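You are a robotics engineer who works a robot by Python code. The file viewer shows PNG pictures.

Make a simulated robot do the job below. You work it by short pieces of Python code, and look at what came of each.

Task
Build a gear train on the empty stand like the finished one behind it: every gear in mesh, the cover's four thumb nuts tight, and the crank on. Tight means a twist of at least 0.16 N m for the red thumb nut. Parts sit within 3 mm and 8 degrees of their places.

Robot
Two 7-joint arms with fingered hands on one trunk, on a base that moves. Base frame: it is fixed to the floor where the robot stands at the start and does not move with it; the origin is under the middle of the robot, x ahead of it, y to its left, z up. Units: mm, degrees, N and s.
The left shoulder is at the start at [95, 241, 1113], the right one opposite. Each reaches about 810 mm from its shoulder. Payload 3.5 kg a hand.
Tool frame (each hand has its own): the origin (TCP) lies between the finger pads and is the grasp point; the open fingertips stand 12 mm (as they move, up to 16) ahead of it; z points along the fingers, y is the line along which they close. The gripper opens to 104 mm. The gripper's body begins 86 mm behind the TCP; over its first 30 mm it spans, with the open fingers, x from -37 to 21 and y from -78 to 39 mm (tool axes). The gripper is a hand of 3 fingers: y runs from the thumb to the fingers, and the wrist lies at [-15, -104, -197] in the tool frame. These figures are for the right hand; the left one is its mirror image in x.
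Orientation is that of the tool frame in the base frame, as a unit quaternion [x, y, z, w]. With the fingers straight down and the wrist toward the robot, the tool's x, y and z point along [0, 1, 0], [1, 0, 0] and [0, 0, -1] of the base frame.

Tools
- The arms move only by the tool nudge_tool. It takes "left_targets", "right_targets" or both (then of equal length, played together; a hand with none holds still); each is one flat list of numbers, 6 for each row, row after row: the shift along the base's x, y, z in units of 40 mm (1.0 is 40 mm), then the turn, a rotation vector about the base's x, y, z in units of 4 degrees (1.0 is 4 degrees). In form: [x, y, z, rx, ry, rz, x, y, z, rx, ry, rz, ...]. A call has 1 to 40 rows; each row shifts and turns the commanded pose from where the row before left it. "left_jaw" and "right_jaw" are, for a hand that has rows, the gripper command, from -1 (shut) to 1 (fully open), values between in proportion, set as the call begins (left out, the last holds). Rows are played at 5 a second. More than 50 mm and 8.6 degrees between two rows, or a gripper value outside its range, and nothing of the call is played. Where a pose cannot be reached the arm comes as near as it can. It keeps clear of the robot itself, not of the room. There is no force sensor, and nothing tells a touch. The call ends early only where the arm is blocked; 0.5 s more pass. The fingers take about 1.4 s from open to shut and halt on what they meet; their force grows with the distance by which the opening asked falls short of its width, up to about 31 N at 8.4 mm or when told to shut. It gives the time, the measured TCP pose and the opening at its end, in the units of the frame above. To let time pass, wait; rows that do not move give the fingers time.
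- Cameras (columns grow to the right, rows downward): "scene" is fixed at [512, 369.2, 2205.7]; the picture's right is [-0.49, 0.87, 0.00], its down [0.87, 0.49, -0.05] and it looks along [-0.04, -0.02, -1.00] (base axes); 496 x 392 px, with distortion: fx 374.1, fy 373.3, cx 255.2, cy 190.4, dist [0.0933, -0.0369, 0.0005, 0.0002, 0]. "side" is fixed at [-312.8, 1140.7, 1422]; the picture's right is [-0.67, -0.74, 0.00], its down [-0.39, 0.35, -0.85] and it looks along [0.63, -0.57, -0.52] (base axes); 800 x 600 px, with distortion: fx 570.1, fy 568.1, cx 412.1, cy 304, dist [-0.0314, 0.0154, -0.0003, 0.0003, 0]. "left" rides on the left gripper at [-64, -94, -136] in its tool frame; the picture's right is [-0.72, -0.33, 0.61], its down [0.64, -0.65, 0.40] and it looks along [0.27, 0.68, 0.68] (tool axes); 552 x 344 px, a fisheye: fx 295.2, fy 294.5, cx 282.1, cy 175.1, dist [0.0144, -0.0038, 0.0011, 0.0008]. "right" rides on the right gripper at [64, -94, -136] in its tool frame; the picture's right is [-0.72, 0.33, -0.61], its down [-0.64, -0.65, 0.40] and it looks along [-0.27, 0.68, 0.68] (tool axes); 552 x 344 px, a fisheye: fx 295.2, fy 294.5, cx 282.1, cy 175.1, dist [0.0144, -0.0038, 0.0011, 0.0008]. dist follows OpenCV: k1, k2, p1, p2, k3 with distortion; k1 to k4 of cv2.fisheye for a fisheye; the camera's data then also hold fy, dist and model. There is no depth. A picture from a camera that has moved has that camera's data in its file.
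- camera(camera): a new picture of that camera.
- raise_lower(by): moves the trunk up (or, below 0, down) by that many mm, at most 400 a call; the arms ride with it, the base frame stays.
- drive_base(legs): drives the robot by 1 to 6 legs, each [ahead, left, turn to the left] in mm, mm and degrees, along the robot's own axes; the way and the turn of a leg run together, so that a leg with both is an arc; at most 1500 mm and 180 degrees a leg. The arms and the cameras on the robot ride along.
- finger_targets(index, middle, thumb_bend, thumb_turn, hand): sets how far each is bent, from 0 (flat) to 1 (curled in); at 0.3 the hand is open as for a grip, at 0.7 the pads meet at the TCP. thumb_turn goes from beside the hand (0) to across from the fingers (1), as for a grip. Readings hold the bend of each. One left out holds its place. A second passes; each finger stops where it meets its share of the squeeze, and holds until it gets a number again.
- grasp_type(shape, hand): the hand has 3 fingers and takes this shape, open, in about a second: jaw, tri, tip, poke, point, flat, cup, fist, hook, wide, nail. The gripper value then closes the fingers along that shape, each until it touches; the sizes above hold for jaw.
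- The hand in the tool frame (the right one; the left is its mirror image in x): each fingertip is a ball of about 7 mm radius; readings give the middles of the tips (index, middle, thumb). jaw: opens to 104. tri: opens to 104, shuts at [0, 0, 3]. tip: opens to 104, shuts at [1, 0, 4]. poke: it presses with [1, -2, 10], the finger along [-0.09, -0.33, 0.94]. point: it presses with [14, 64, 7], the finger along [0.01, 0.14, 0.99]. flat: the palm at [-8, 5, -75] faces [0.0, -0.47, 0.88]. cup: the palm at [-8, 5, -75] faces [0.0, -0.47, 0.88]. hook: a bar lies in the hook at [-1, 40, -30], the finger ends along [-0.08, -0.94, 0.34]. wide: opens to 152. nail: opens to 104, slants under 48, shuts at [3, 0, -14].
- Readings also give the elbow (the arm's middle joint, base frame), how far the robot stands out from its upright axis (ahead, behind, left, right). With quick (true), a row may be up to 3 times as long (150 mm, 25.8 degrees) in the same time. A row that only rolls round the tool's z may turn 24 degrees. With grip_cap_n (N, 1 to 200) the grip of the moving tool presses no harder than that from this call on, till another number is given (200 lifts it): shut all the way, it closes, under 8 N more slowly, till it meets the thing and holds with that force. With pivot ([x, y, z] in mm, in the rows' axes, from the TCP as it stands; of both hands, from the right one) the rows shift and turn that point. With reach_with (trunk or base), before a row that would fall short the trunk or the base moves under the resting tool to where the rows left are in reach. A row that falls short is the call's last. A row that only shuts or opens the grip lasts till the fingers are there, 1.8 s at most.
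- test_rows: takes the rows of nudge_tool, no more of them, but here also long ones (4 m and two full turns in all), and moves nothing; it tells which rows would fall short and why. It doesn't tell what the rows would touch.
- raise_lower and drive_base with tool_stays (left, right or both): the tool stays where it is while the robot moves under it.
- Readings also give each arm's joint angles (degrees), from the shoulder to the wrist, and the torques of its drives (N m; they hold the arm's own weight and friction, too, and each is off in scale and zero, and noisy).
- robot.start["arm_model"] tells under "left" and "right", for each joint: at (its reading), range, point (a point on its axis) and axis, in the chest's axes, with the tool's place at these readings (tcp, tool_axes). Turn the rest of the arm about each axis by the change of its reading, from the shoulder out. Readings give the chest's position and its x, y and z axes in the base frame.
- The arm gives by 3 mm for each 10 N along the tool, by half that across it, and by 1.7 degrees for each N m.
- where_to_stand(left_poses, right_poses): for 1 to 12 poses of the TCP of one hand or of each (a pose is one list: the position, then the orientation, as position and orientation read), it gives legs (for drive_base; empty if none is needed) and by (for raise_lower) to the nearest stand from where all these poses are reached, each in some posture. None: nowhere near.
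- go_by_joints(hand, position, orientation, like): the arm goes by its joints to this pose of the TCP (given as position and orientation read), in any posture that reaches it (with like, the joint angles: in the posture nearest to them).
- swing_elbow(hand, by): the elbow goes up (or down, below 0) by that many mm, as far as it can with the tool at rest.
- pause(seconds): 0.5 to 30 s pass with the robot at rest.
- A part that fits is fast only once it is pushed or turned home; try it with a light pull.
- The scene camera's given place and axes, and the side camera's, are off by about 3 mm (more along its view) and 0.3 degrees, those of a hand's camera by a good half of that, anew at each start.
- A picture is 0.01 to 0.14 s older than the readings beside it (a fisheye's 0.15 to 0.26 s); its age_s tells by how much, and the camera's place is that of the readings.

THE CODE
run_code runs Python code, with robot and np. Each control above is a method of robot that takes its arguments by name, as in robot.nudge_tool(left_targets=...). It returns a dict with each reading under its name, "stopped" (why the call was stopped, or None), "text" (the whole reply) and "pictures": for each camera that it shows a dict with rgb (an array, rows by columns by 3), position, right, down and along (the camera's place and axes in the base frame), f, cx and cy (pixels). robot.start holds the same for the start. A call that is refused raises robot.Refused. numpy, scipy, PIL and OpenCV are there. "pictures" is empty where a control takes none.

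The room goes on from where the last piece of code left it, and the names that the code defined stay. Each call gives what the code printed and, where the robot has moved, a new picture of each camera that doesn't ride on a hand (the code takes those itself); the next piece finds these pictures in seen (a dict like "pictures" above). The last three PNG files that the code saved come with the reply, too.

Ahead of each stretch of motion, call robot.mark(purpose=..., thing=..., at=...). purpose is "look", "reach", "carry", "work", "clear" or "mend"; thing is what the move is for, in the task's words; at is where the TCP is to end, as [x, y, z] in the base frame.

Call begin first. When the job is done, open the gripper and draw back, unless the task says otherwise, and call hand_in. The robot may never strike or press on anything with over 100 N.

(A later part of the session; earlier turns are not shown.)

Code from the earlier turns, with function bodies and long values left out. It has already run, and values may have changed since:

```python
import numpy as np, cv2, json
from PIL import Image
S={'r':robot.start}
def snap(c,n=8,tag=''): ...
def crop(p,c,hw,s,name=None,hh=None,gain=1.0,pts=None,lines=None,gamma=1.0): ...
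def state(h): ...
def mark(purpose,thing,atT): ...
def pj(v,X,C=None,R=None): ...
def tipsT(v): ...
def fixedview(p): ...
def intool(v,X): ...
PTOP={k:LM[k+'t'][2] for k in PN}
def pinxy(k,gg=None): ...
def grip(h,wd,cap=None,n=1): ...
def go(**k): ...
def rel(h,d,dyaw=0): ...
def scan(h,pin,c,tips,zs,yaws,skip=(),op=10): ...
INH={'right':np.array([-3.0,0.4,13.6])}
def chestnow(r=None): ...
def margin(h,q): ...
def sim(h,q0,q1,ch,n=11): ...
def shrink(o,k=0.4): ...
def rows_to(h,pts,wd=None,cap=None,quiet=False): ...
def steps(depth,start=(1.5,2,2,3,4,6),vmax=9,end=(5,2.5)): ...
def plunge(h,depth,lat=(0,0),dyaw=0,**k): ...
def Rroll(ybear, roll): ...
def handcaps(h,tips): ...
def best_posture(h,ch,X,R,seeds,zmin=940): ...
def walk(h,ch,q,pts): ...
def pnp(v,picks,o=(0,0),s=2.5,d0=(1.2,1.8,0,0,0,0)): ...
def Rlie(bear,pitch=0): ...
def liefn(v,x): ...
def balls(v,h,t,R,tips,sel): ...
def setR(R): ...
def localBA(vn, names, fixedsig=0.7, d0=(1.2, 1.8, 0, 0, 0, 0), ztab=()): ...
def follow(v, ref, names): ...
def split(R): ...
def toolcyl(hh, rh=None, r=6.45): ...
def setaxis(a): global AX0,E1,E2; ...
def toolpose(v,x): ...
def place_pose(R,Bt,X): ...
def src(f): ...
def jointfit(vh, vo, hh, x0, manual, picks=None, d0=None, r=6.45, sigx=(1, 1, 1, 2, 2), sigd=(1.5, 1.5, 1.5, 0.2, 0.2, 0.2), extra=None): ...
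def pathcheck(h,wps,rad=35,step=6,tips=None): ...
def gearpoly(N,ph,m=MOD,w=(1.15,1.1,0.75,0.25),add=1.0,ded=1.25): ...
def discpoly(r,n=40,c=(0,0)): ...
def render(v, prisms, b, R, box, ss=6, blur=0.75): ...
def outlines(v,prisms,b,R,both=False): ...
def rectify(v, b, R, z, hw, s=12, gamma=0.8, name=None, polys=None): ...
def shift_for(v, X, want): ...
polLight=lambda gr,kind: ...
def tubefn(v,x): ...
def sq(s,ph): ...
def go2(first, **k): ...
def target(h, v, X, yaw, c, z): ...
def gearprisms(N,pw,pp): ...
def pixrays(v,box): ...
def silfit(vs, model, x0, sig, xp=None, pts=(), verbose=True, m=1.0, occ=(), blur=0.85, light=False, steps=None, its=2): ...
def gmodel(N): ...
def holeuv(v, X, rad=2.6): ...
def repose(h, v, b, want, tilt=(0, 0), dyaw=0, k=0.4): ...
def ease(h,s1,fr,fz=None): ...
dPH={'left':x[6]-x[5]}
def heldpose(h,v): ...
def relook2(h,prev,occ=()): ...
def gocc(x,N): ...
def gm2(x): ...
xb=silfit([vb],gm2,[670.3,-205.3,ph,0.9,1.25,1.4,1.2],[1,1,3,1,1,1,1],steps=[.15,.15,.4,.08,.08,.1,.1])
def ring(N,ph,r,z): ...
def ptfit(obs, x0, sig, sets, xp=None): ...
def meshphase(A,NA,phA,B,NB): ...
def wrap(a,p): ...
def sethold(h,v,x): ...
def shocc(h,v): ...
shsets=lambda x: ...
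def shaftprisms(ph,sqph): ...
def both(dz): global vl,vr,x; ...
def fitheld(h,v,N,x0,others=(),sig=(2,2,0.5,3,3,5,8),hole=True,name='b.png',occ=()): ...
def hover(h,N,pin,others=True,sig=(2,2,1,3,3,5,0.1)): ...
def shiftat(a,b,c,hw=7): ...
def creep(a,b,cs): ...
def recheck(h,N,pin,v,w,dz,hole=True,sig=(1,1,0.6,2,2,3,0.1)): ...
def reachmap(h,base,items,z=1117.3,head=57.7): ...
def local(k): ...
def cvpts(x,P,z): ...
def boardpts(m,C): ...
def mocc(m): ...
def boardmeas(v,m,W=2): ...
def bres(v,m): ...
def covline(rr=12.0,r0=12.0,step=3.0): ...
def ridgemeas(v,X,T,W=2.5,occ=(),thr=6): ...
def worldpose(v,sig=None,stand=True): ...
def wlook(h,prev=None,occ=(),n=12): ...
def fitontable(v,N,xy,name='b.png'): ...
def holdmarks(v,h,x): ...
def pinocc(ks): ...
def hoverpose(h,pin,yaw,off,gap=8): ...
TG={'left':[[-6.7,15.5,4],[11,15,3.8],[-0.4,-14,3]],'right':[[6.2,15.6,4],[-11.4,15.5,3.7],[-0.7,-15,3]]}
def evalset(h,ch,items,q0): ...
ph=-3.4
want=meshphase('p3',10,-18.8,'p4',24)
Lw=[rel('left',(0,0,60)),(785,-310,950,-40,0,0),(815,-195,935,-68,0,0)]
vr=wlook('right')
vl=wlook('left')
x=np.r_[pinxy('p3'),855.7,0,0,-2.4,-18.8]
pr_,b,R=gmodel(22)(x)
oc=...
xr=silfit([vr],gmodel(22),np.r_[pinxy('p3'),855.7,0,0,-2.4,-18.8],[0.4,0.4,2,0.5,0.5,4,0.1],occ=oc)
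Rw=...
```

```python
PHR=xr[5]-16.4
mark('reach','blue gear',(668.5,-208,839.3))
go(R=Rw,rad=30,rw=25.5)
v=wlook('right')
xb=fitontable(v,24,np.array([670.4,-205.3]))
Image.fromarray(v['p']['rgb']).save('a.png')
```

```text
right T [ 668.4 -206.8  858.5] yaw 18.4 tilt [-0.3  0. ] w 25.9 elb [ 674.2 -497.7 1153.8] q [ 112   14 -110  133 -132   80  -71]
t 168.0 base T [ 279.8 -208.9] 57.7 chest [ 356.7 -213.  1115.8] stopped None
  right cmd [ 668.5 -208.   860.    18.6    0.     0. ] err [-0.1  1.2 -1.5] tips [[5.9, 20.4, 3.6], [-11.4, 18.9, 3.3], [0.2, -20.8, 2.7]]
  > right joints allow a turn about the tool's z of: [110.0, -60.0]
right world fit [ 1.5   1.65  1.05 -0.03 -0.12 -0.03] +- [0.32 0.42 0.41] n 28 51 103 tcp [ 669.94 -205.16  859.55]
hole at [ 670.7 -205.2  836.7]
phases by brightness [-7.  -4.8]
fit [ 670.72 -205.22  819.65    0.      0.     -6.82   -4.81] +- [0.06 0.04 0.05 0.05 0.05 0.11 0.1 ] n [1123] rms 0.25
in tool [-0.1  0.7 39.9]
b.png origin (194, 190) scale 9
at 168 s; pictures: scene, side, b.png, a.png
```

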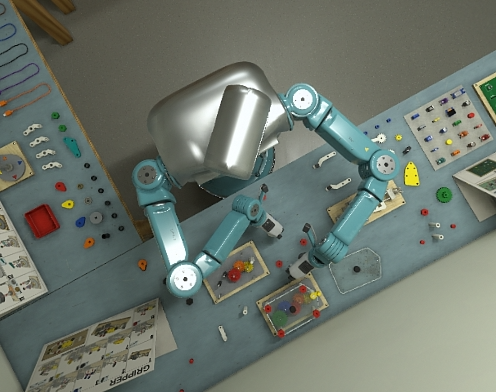

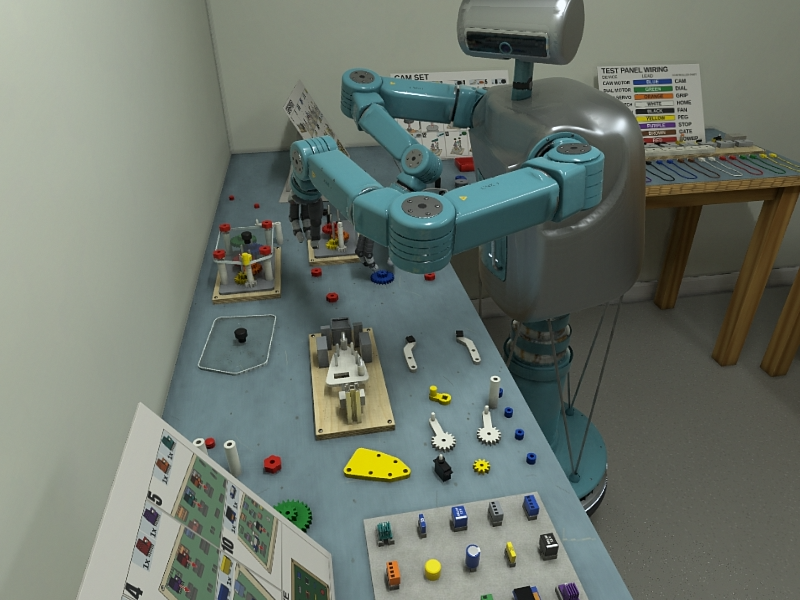

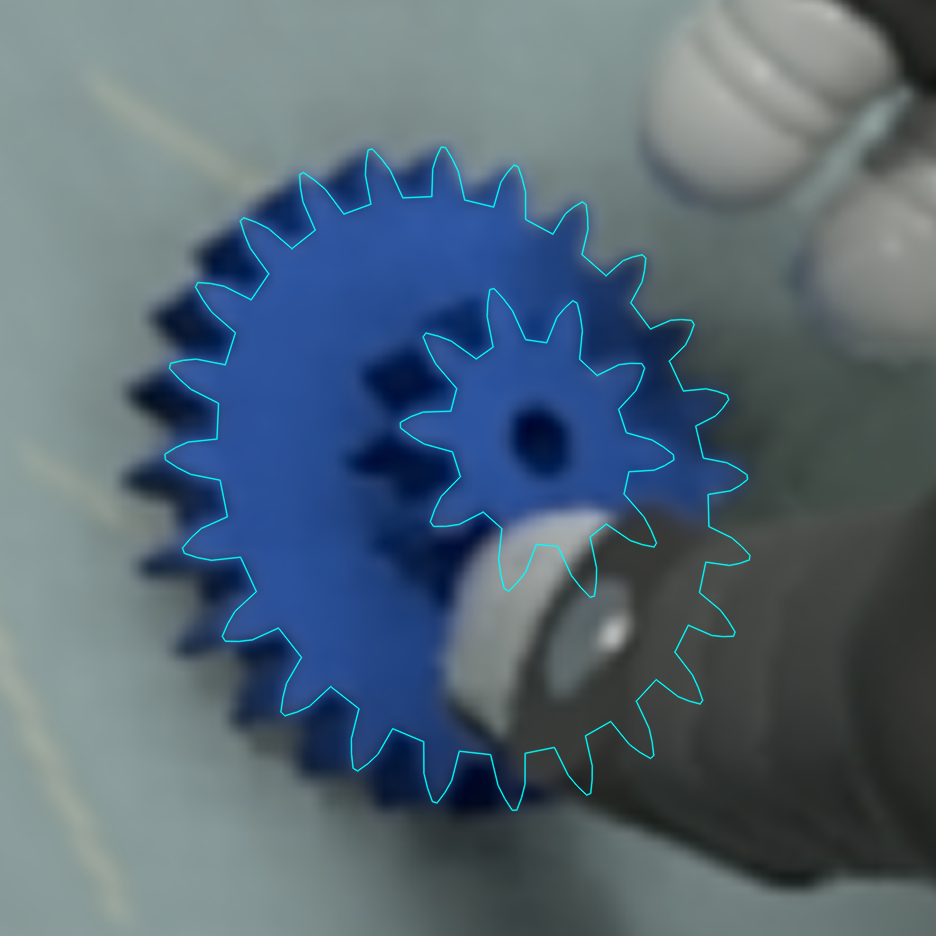

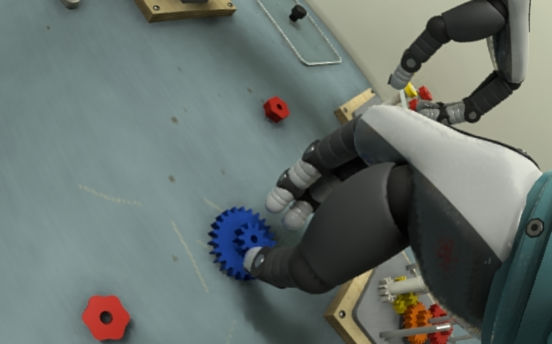

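```python
s1=np.array(target('right',v,xb,18.4,(-1.7,0.6),839.3)); s0=state('right'); print(s0,s1)
rows_to('right',ease('right',s1,[0.35,0.75,1,1,1],[0.2,0.52,0.8,0.95,1]))
v=wlook('right',v); print('gear in tool',intool(v,xb[:3]),'tips',np.round(tipsT(v),1))
pr_,b,R=gmodel(24)(xb); crop(v['p'],pj(v,b+[0,0,8])[0],56,8,'b.png',gamma=0.8,lines=outlines(v,pr_,b,R))
```

```text
[ 668.5 -208.   860.    18.6    0.     0. ] [ 668.2 -206.6  839.7   18.4    0.     0. ]
right T [ 668.2 -206.3  839.2] yaw 18.4 tilt [-0.3  0. ] w 25.9 elb [ 673.4 -492.6 1137.8] q [ 109   13 -113  132 -136   80  -70]
t 169.1 base T [ 279.8 -208.9] 57.7 chest [ 356.5 -213.  1115.9] stopped None
  right cmd [ 668.2 -206.6  839.7   18.4    0.     0. ] err [ 0.   0.4 -0.5] tips [[5.9, 20.4, 3.6], [-11.4, 18.9, 3.3], [0.2, -20.8, 2.7]]
right world fit [ 2.19  1.08  1.59  0.03 -0.13 -0.03] +- [0.38 0.41 0.41] n 14 51 94 tcp [ 670.4  -205.17  840.79]
gear in tool [-0.1  0.3 21.1] tips [[ 687.9 -193.2  837.2]
 [ 691.9 -210.   837.6]
 [ 650.6 -211.6  838.1]]
b.png origin (206, 179) scale 8
at 169 s; pictures: scene, side, b.png
```

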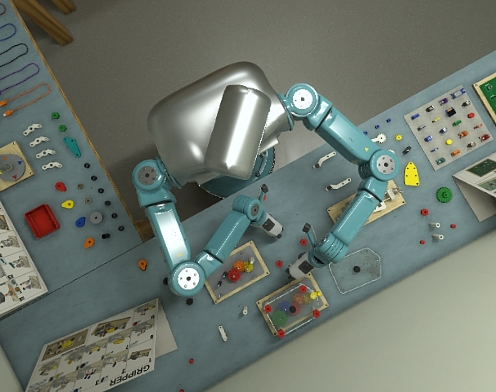

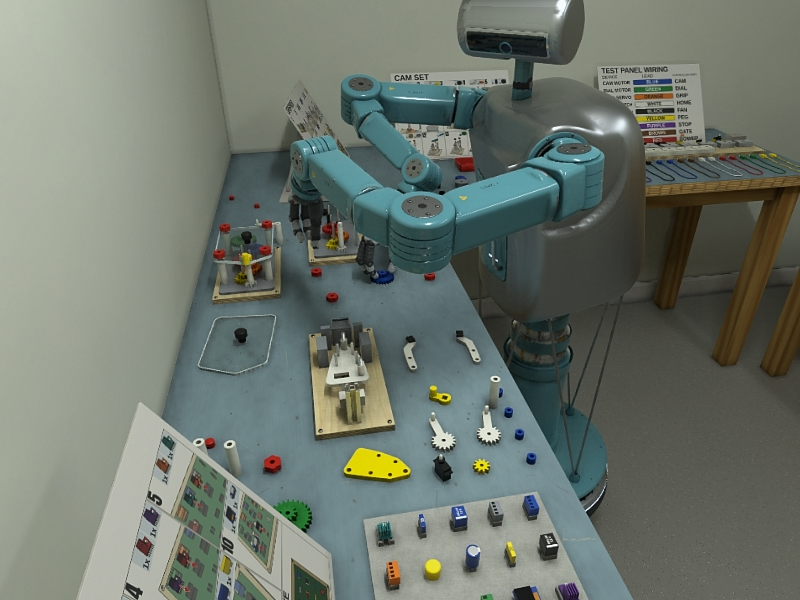

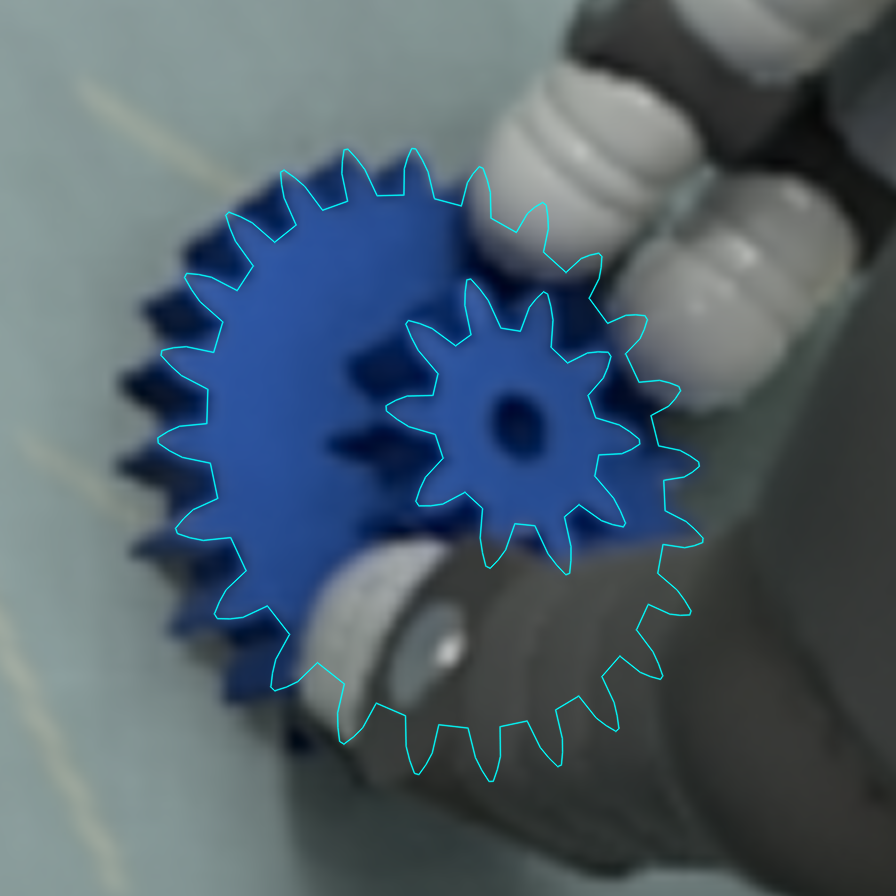

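```python
s0=state('right')
rows_to('right',[s0+[-0.6,1.1,-1.2,0,0,0],s0+[-0.6,1.1,-2.0,0,0,0]])
r=grip('right',-10,cap=8,n=2)
v=wlook('right',v); c=intool(v,xb[:3]); print('gear in tool',c,'radii',np.linalg.norm(np.array(r['right_fingertips'])[:,:2]-c[:2],axis=1))
pr_,b,R=gmodel(24)(xb); crop(v['p'],pj(v,b+[0,0,8])[0],56,8,'b.png',gamma=0.8,lines=outlines(v,pr_,b,R))
```

```text
right T [ 666.8 -206.9  839.9] yaw 18.4 tilt [-0.2 -0.2] w 24.5 elb [ 676.7 -492.4 1137.4] q [ 109   13 -113  132 -136   80  -70]
t 169.9 base T [ 279.8 -208.9] 57.7 chest [ 356.3 -213.1 1115.9] stopped None
  right cmd [ 667.6 -205.5  837.7   18.4    0.     0. ] err [-0.7 -1.4  2.2] tips [[5.9, 18.8, 4.0], [-11.0, 19.3, 3.7], [-1.0, -21.4, 3.1]]
right T [ 668.6 -205.3  838.6] yaw 18.4 tilt [-0.2 -0.2] w 17.5 elb [ 676.  -491.3 1138.2] q [ 109   12 -112  131 -136   80  -70]
t 170.9 base T [ 279.8 -208.9] 57.7 chest [ 356.3 -212.9 1115.9] stopped None
tips [[5.1, 15.6, 4.0], [-10.8, 12.6, 4.4], [0.3, -20.5, 3.1]] bend [0.63, 0.66, 0.62, 1.0]
right world fit [ 1.24  2.48  0.65  0.05 -0.13 -0.03] +- [0.4  0.42 0.41] n 12 48 93 tcp [ 669.81 -202.84  839.25]
gear in tool [-2.5  0.  19.6] radii [17.3 15.1 20.7]
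b.png origin (210, 181) scale 8
at 171 s; pictures: scene, side, b.png
```

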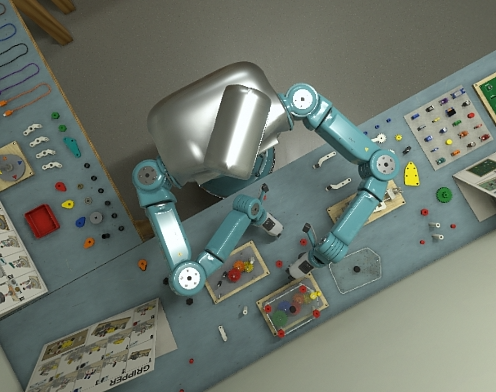

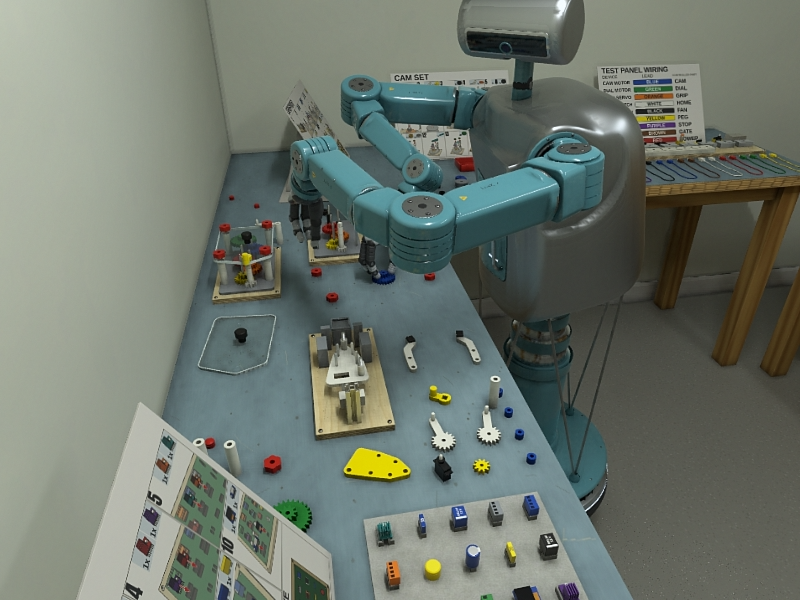

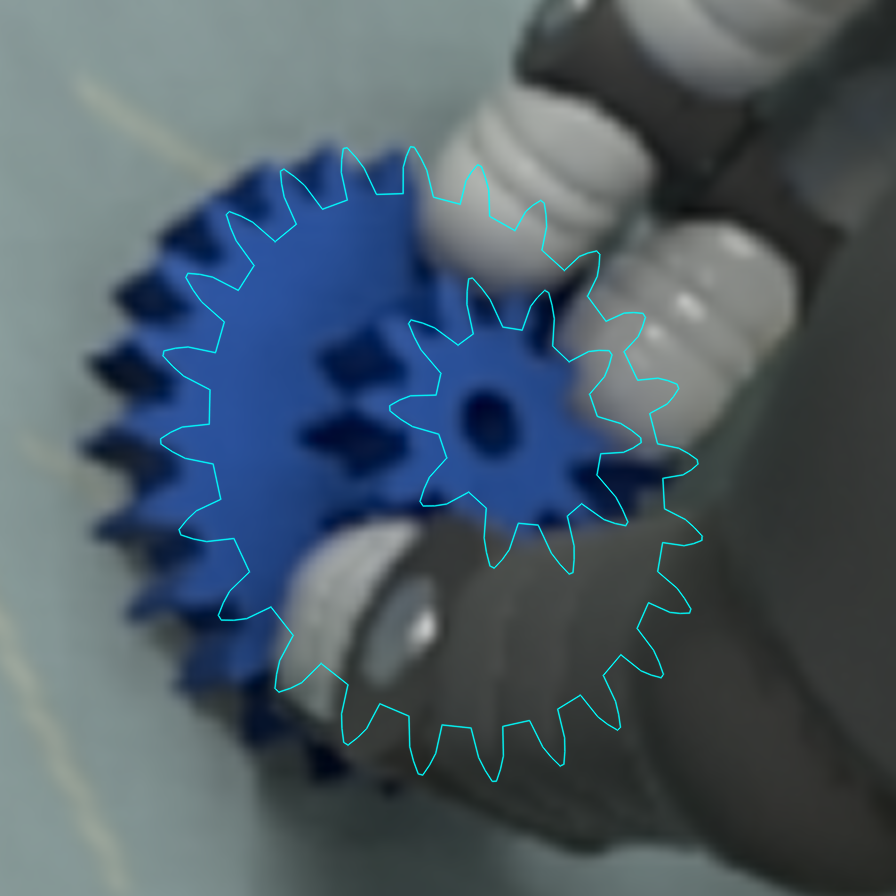

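```python
xb2=fitontable(v,24,xb[:2]+[-2,1.5]); c=intool(v,xb2[:3]); T_=np.array(S['r']['right_fingertips']); print('radii',np.linalg.norm(T_[:,:2]-c[:2],axis=1),'bearings',(18.4+90-np.degrees(np.arctan2(*(T_[:,:2]-c[:2]).T[::-1])))%360)
```

```text
hole at [ 668.4 -203.5  836.7]
phases by brightness [ 4.9 -7.2]
fit [ 668.44 -203.66  819.66    0.01    0.      4.89   -7.18] +- [0.07 0.05 0.05 0.05 0.05 0.14 0.1 ] n [797] rms 0.29
in tool [-0.3 -1.7 19.6]
b.png origin (210, 185) scale 9
radii [18.1 17.7 18.9] bearings [ 35.7 342.  196.6]
at 171 s; pictures: b.png
```

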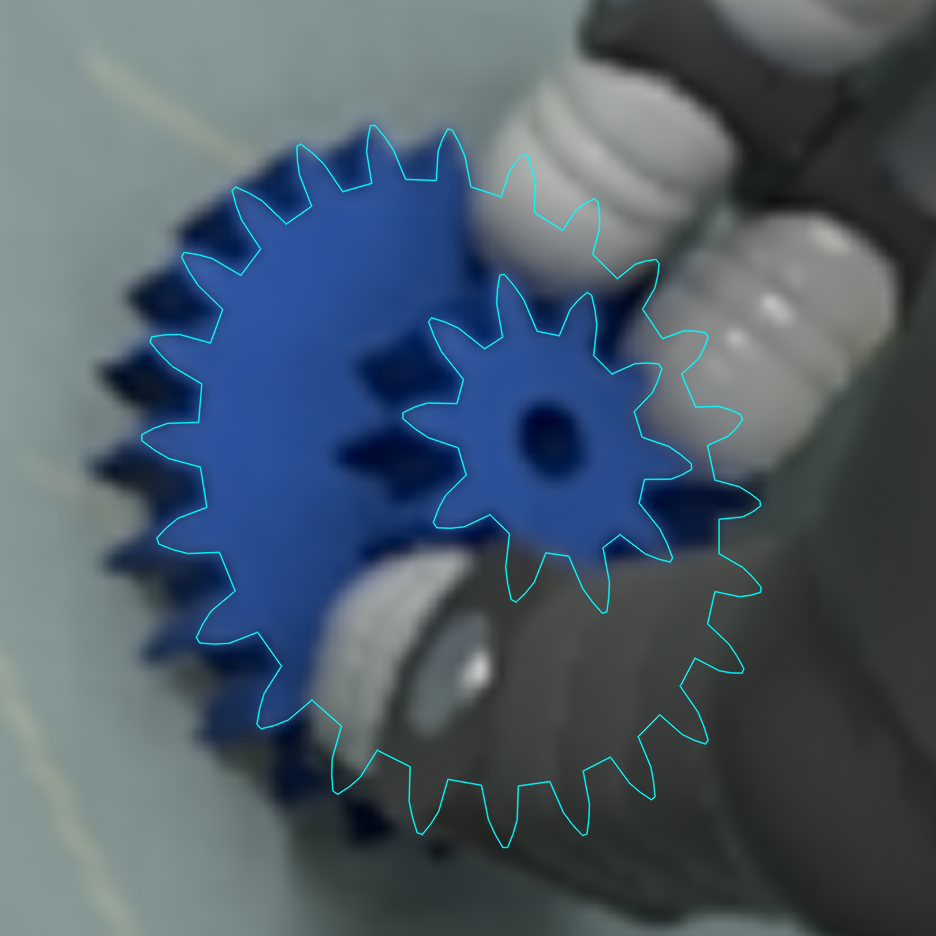

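```python
mark('carry','blue gear',np.r_[pinxy('p4'),886])
s0=state('right')
r=rows_to('right',[s0+[0,0,z,0,0,0] for z in (0.6,1.3,2.6,4.5,7,10,13,16)])
dPH['right']=3.0
v=wlook('right',v); 
b=v['t']+v['Rt']@np.array([-1.5,0.5,20.5])
x=fitheld('right',v,24,np.r_[b,0,0,-10,-7],sig=(2,2,1,3,3,5,0.1)); T_=np.array(r['right_fingertips']); c=INH['right']; print('radii',np.linalg.norm(T_[:,:2]-c[:2],axis=1))
```

```text
right T [ 667.5 -206.   853.5] yaw 18.5 tilt [-0.2  0.1] w 13.6 elb [ 672.7 -494.9 1145.9] q [ 111   13 -111  132 -133   80  -70]
t 172.8 base T [ 279.8 -208.9] 57.7 chest [ 356.5 -212.9 1115.9] stopped None
  right cmd [ 667.6 -205.5  853.7   18.4    0.     0. ] err [-0.1 -0.5 -0.2] tips [[6.2, 12.9, 5.1], [-10.6, 11.3, 4.2], [0.9, -17.0, 2.2]]
right world fit [ 2.42  2.38 -3.27 -0.01 -0.13 -0.08] +- [0.34 0.43 0.4 ] n 22 48 97 tcp [ 669.89 -203.63  850.23]
fit [ 670.57 -205.76  828.28   -0.09    0.31   -6.63   -7.  ] +- [0.24 0.09 0.3  0.58 0.78 0.23 0.1 ] n [573] rms 0.35
in tool [-2.2 -0.  22. ] top [-2.2  0.1  5. ]
b.png origin (213, 188) scale 9
radii [15.4 14.1 17.2]
at 173 s; pictures: scene, side, b.png
```

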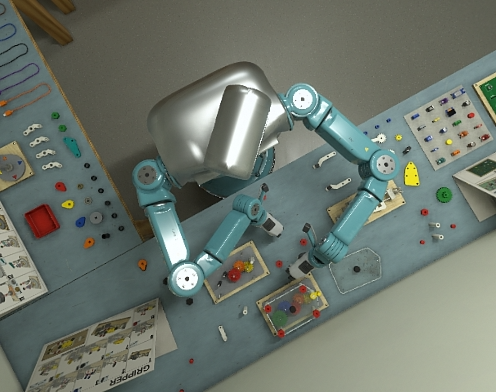

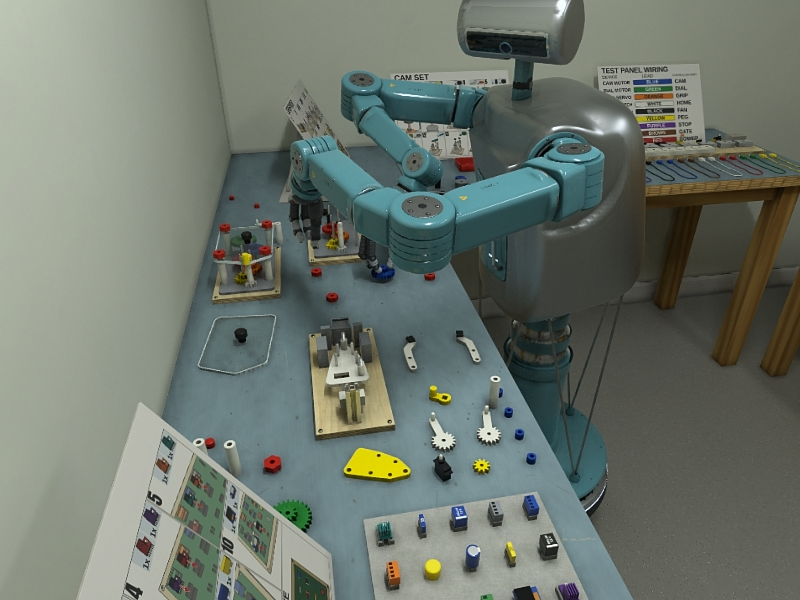

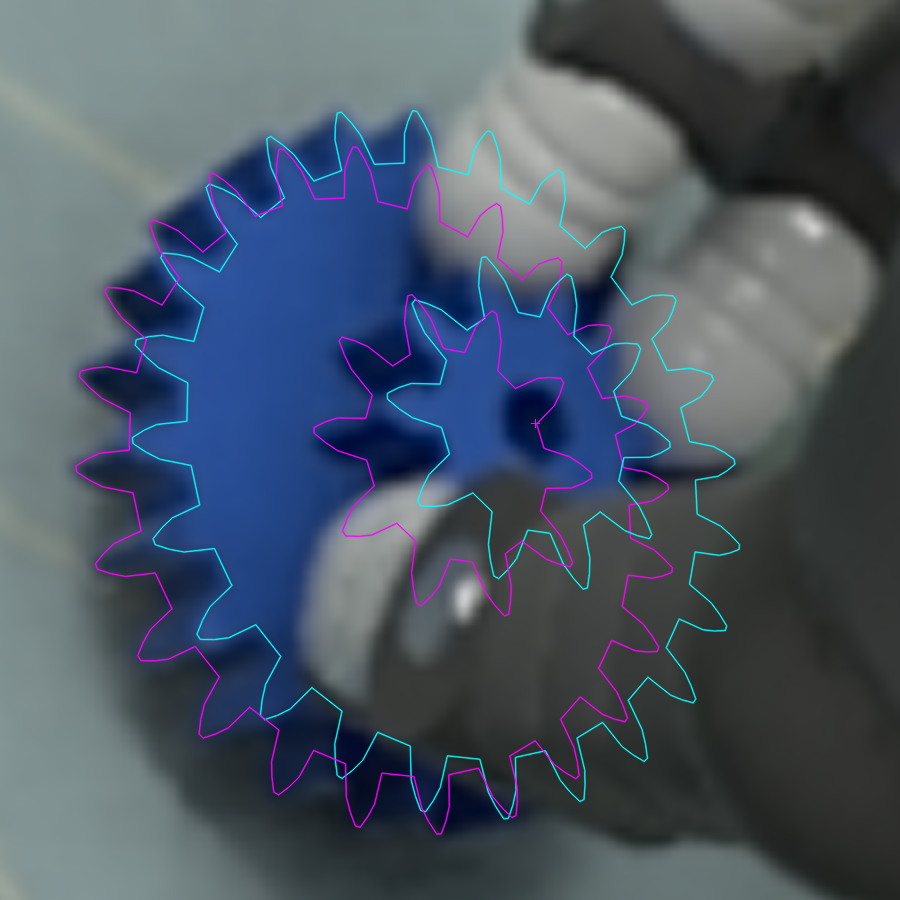

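```python
r=robot.camera(camera='right'); print([k for k in r.keys()]); print(r.get('right_fingertips'),r.get('time'))
v2=wlook('right',v)
x=fitheld('right',v2,24,np.r_[x[:6],x[5]+3],sig=(2,2,1,3,3,5,0.1),hole=False)
crop(v2['p'],pj(v2,x[:3]+[0,0,8])[0],50,9,'a.png',gamma=0.7)
w=wlook('left'); print(pj(w,x[:3]))
sd=fixedview(snap('side',12)); pr_,b,R=gmodel(24)(x); crop(sd['p'],pj(sd,b+[0,0,8])[0],30,14,'c.png',gamma=0.8,lines=outlines(sd,pr_,b,R,True)[:2])
```

```text
['stopped', 'text', 'taken', 'pictures']
None None
right world fit [ 2.42  2.39 -3.26 -0.01 -0.13 -0.08] +- [0.34 0.43 0.4 ] n 22 48 97 tcp [ 669.89 -203.62  850.24]
fit [ 670.39 -205.74  828.44   -0.46    0.03   -6.76   -3.63] +- [0.26 0.08 0.36 0.66 0.72 0.21 0.1 ] n [614] rms 0.34
in tool [-2.1 -0.2 21.8] top [-2.  -0.1  4.8]
b.png origin (213, 188) scale 9
a.png origin (213, 188) scale 9
left world fit [ 1.92  2.21 -0.34 -0.06 -0.05 -0.03] +- [0.15 0.11 0.2 ] n 510 120 0 tcp [ 816.49 -193.04  933.66]
[[518.5 197. ]]
c.png origin (352, 242) scale 14
at 173 s; pictures: b.png, a.png, c.png
```

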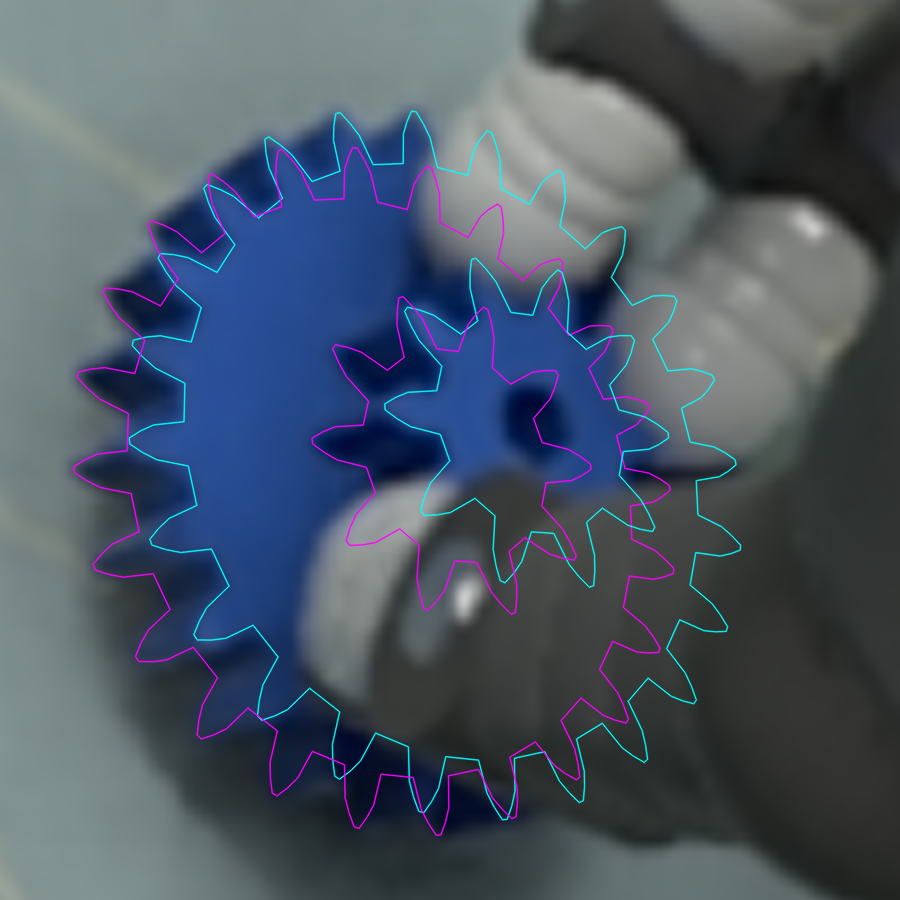

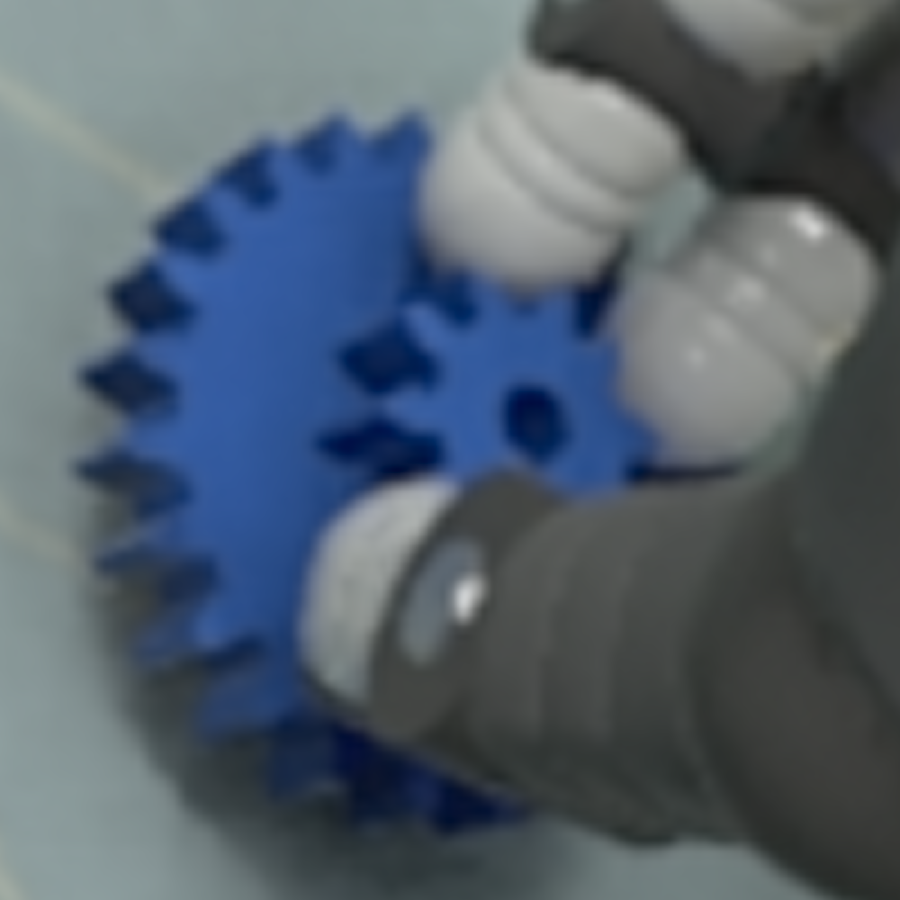

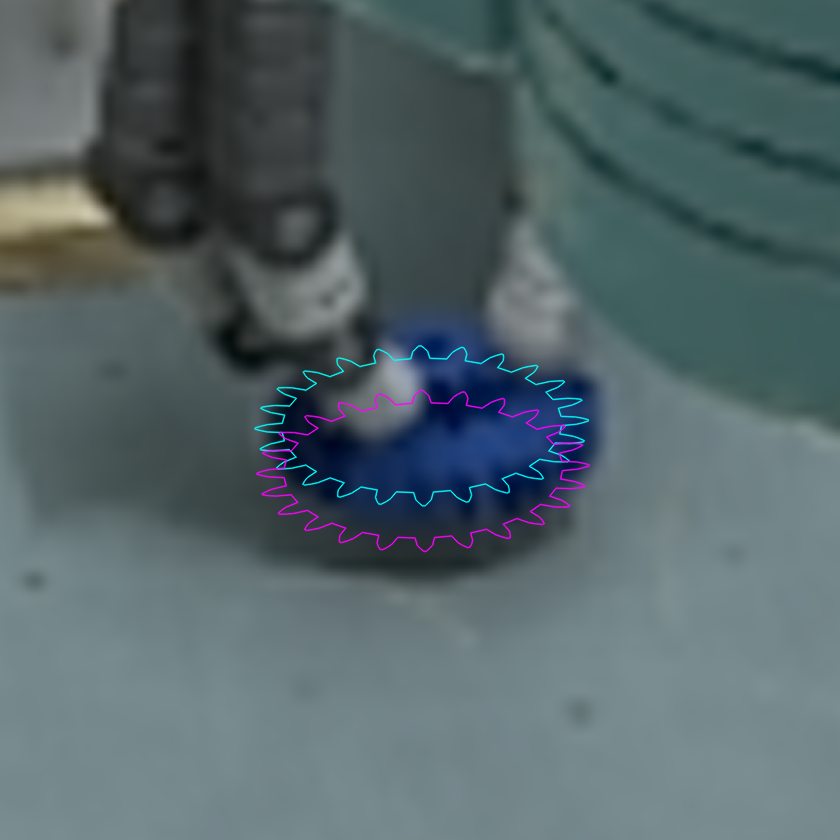

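```python
pr_,b,R=gmodel(24)(x); crop(w['p'],pj(w,b+[0,0,8])[0],44,11,'a.png',gamma=0.7,lines=outlines(w,pr_,b,R,True)[:2])
crop(w['p'],pj(w,b+[0,0,8])[0],44,11,'b.png',gamma=0.6)
crop(sd['p'],pj(sd,b+[0,0,8])[0],24,18,'c.png',gamma=0.6)
```

```text
a.png origin (475, 149) scale 11
b.png origin (475, 149) scale 11
c.png origin (358, 248) scale 18
at 173 s; pictures: a.png, b.png, c.png
```

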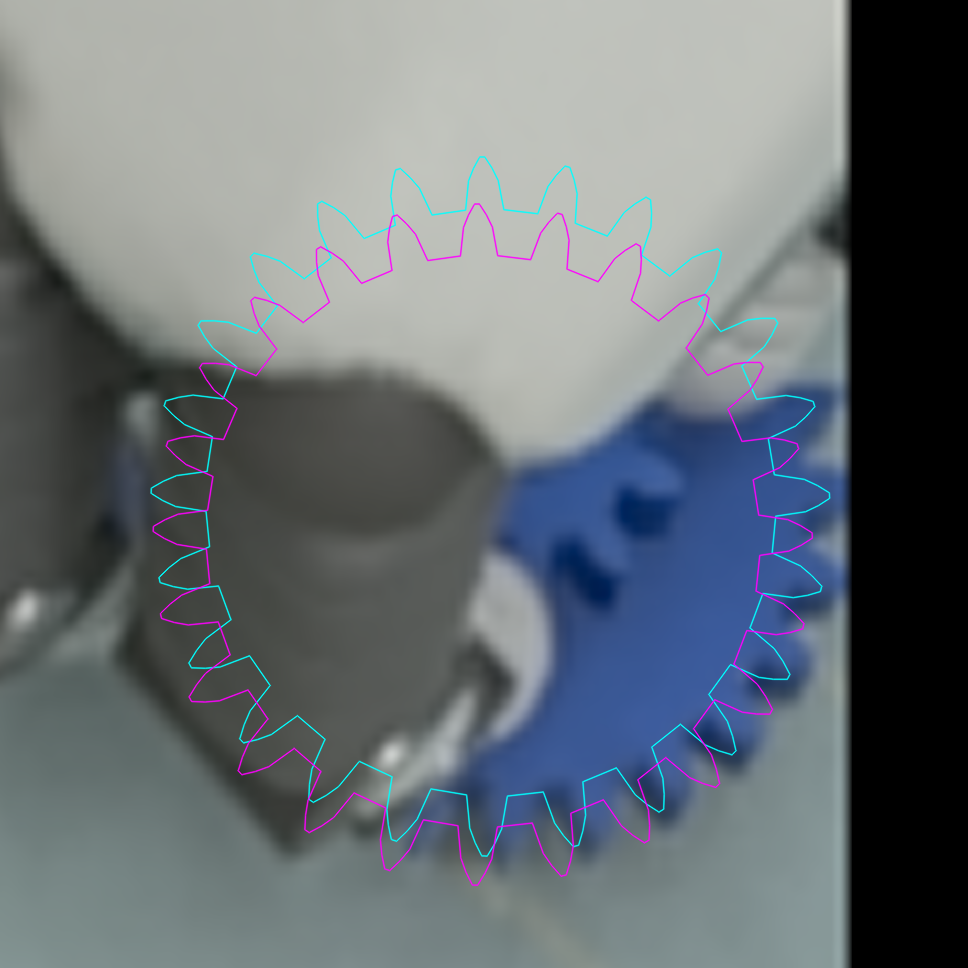

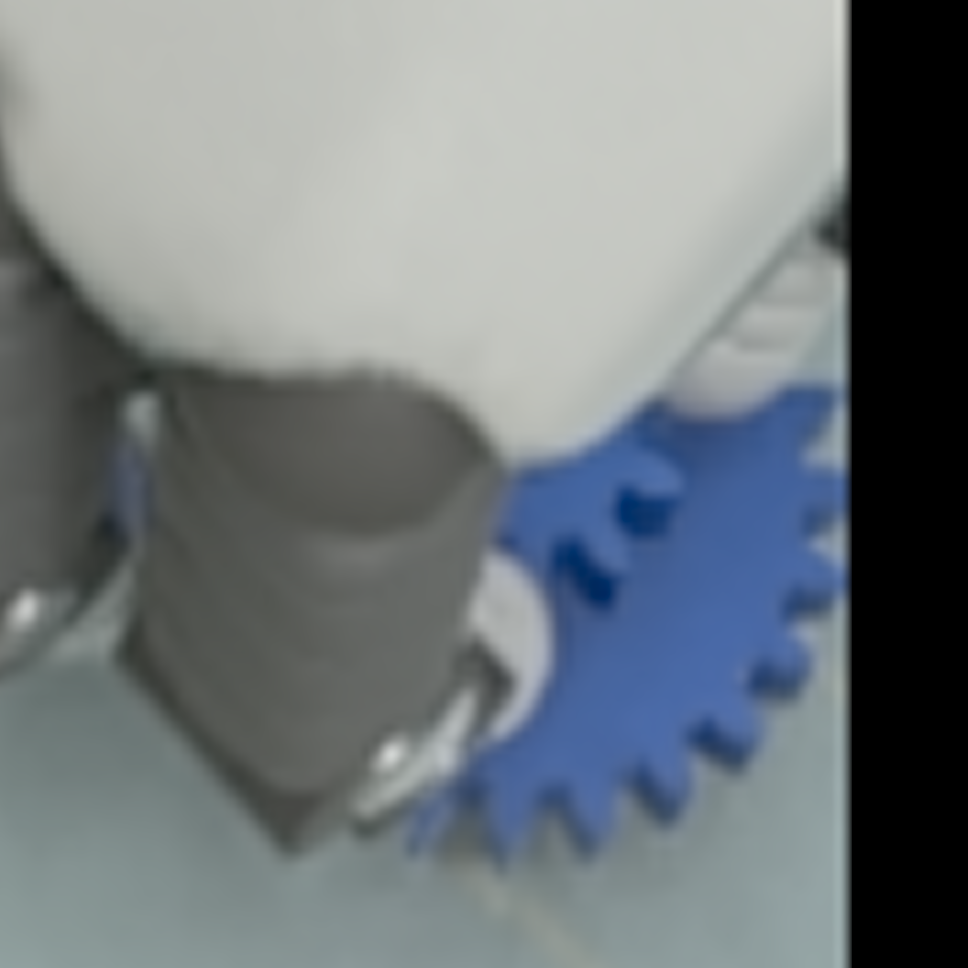

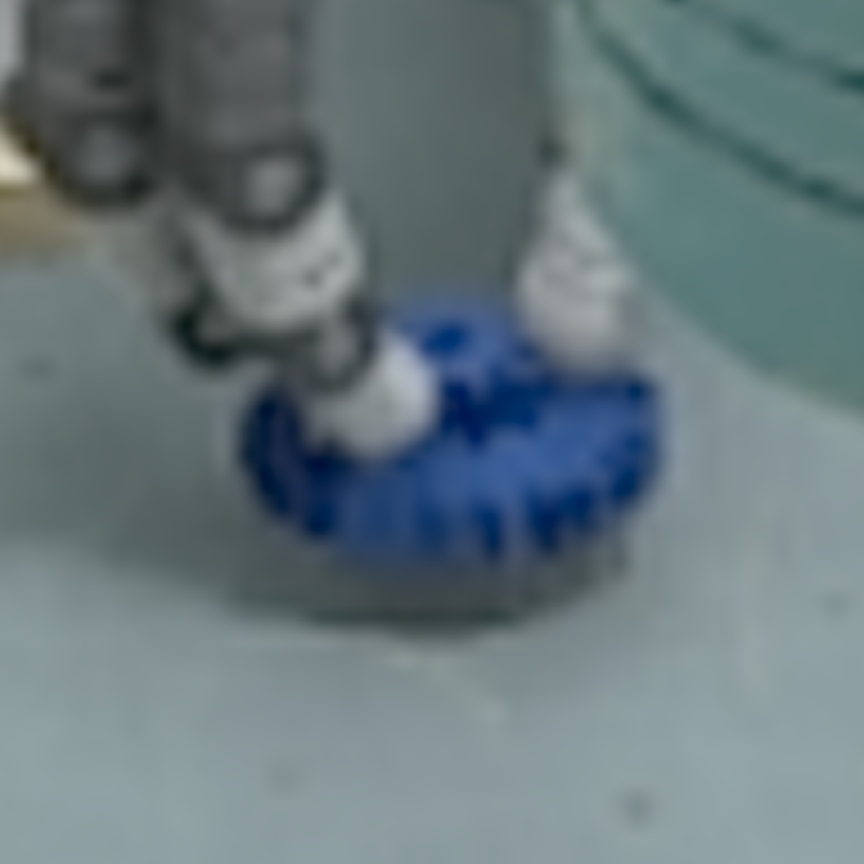

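```python
INH['right']=np.array([-1.5,-0.6,20.8]); dPH['right']=3.0
hp=hoverpose('right','p4',4.0,np.array([1.0,2.6,1]),gap=9); print(hp)
Rw=[rel('right',(2,-4,75)),(712,-310,953,12,0,0),(hp[0]-2,hp[1]+6,950,5,0,0),hp]
pathcheck('right',Rw,rad=25,step=4)
go(R=Rw,rad=25,v=34,ra=3,rb=3)
v,w,x=hover('right',24,'p4')
```

```text
[ 748.  -434.9  924.5    4.     0.     0. ]
right [ 668. -206.  854.   18.    0.    0.] q [ 111   13 -111  132 -133   80  -70] e 0.0 elbow [ 673. -496. 1147.] (109.7, 'shaft')
right [ 676. -224.  931.   17.    0.    0.] q [ 120   20 -101  135 -118   80  -77] e 0.0 elbow [ 656. -530. 1198.] (98.9, 'shaft')
right [ 707. -299.  950.   13.    0.    0.] q [ 124   37 -103  138 -116   77  -86] e 0.0 elbow [ 618. -612. 1200.] (42.4, 'shaft')
right [ 732. -379.  951.    8.    0.    0.] q [ 125   53 -106  138 -116   74  -98] e 0.0 elbow [ 565. -679. 1183.] (43.4, 'p2')
right [ 748. -435.  924.    4.    0.    0.] q [ 122   63 -110  136 -122   70 -104] e 0.0 elbow [ 530. -710. 1157.] (19.3, 'p4')
worst (19.3, 'p4', array([ 748., -435.,  924.,    4.,    0.,    0.]))
right T [ 749.1 -434.9  924.2] yaw 3.9 tilt [0. 0.] w 13.6 elb [ 526.7 -708.2 1158.4] q [ 121   63 -109  136 -122   70 -104]
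t 175.8 base T [ 279.8 -208.9] 57.7 chest [ 354.4 -210.8 1118.8] stopped None
  right cmd [ 748.  -434.9  924.5    4.     0.     0. ] err [ 1.1 -0.  -0.3] tips [[6.0, 11.7, 3.8], [-10.6, 11.3, 4.2], [-1.0, -17.1, 3.0]]
  > right joints allow a turn about the tool's z of: [310.0, -40.0]
right stand fit [ 0.89  2.91  1.34 -0.09  0.11  0.1 ] +- [0.14 0.1  0.17] n 342 med 0.12 tcp [ 750.   -432.    925.54]
left stand fit [ 1.9   2.23 -0.52 -0.08 -0.07 -0.05] +- [0.18 0.16 0.39] n 465 med 0.14 tcp [ 816.53 -193.1   933.38]
fit [ 748.76 -434.22  905.47   -1.16    0.4   -20.04  -18.18] +- [0.12 0.07 0.19 0.45 0.46 0.22 0.1 ] n [717, 324] rms 0.47
in tool [-2.1 -1.4 20.1] top [-1.8 -1.2  3.1]
b.png origin (214, 189) scale 9
a.png origin (304, -22) scale 12
pin-part [-0.3  0.4] gap 9.8
at 176 s; pictures: scene, side, b.png, a.png
```

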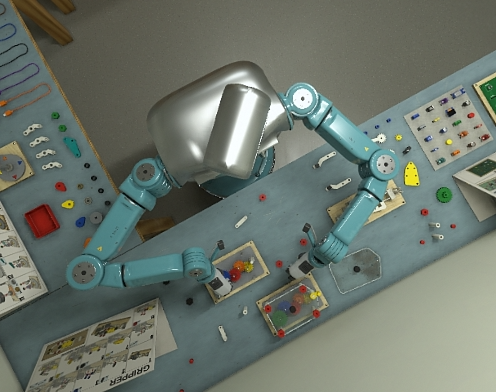

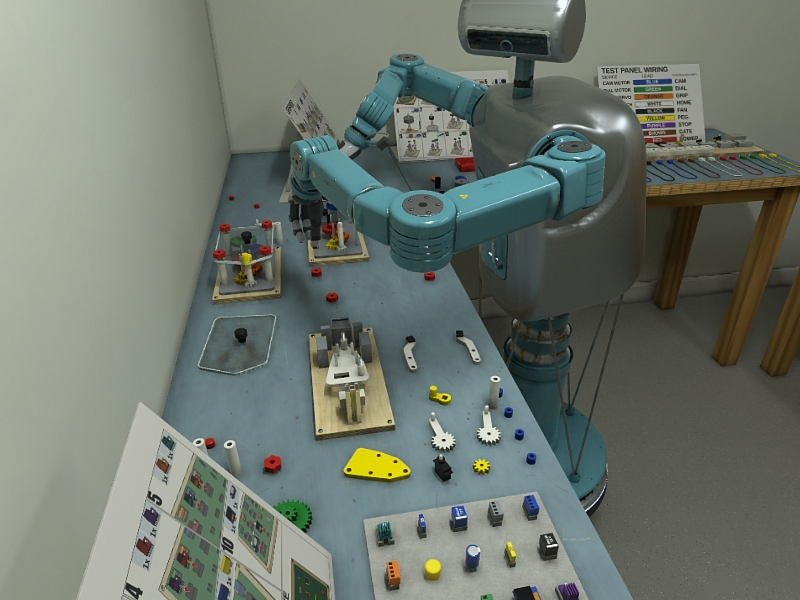

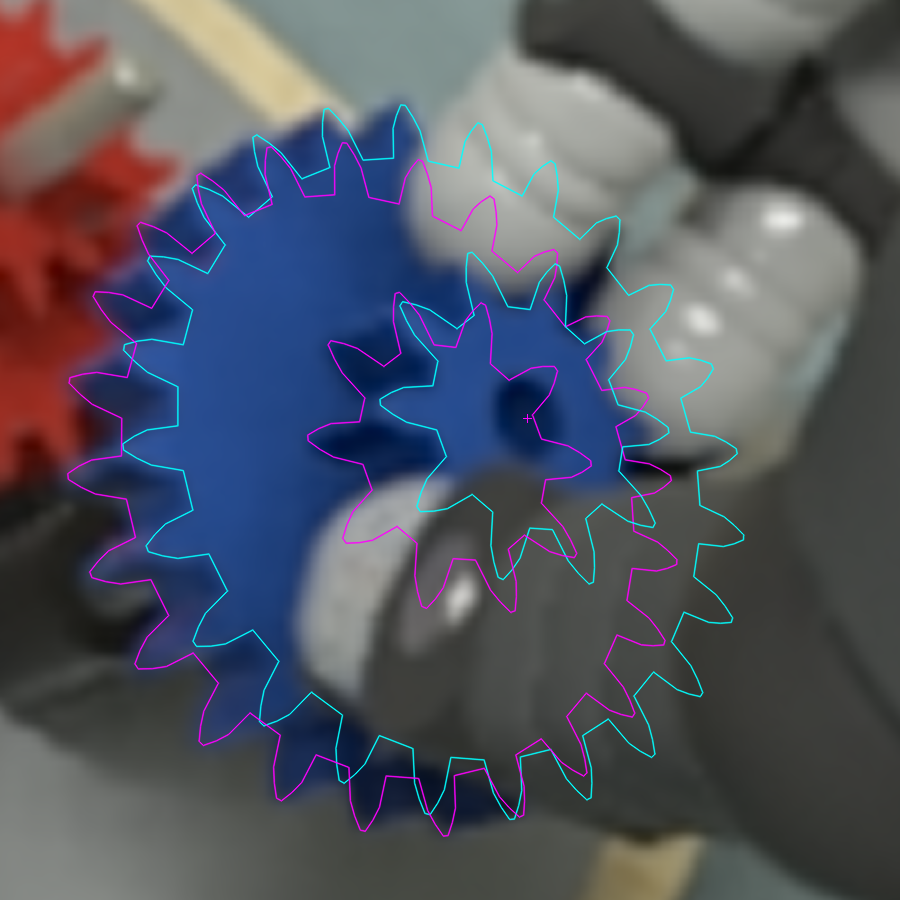

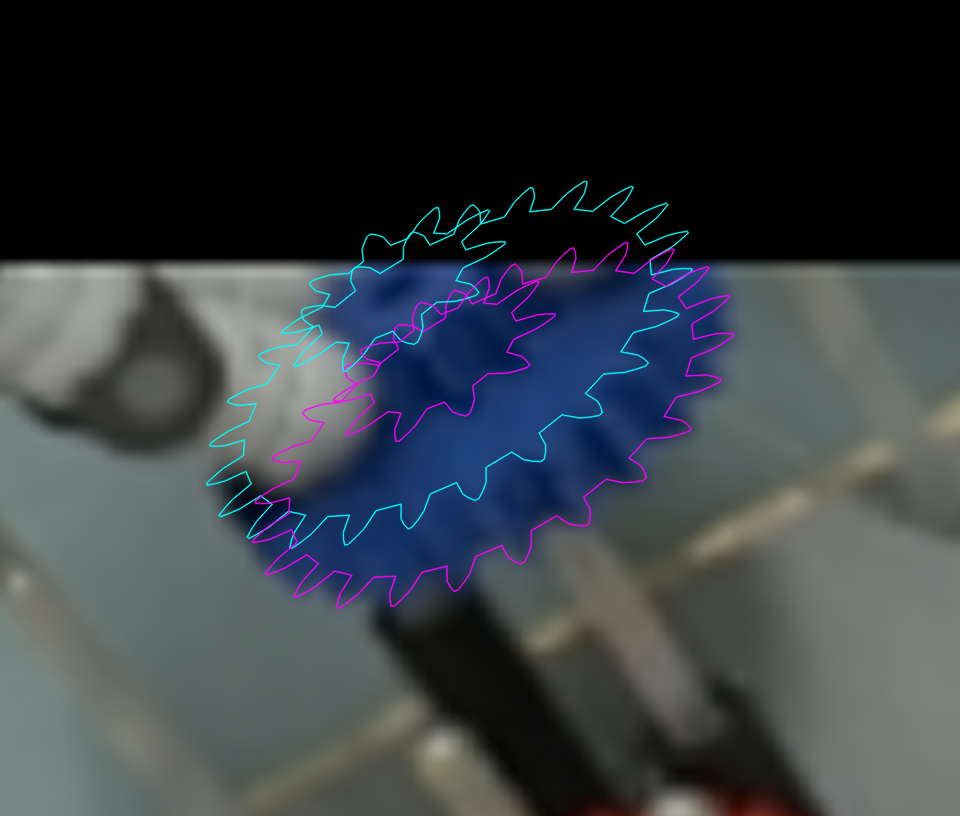

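```python
def wrap2(a,p): return (a+p/2)%p-p/2
dy=wrap2(meshphase('p3',10,PHR,'p4',24)-x[5],15); print('dyaw',dy)
s1=repose('right',v,x[:3],np.r_[pinxy('p4'),PTOP['p4']+2.5],tilt=(0.9,-0.3),dyaw=dy); print(state('right'),s1)
rows_to('right',ease('right',s1,[0.5,0.9,1,1],[0.3,0.7,0.92,1]))
v,w,x=recheck('right',24,'p4',v,w,-7.3)
```

```text
dyaw -1.0596921896468103
[ 748.  -434.9  924.5    4.     0.     0. ] [ 747.8 -435.   917.2    2.9    0.9   -0.3]
right T [ 747.7 -434.2  915. ] yaw 3.2 tilt [ 0.6 -0.3] w 13.6 elb [ 528.7 -709.3 1151.5] q [ 119   63 -110  136 -125   70 -102]
t 176.9 base T [ 279.8 -208.9] 57.7 chest [ 354.4 -210.6 1118.8] stopped None
  right cmd [ 747.8 -435.   917.2    2.9    0.9   -0.3] err [-0.1  0.8 -2.2] tips [[6.0, 11.7, 3.8], [-10.6, 11.3, 4.2], [-0.1, -16.8, 3.1]]
right stand fit [ 2.74  1.55  1.14 -0.01 -0.02  0.01] +- [0.11 0.09 0.16] n 335 med 0.11 tcp [ 750.48 -432.69  916.14]
by hand pose [-0.8  0.9] 896.0
left stand fit [ 1.89  2.06 -0.34 -0.05 -0.11 -0.08] +- [0.17 0.16 0.41] n 464 med 0.13 tcp [ 816.46 -193.19  933.56]
fit [ 749.52 -434.47  895.7     0.93   -0.01  -20.45  -18.97] +- [0.14 0.08 0.2  0.45 0.5  0.23 0.1 ] n [657, 324] rms 0.45
in tool [-1.9 -1.2 20.4] top [-2.  -1.1  3.4]
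b.png origin (214, 188) scale 9
a.png origin (308, -15) scale 12
pin-part [-1.   0.7] gap 0.0
at 177 s; pictures: scene, side, b.png, a.png
```

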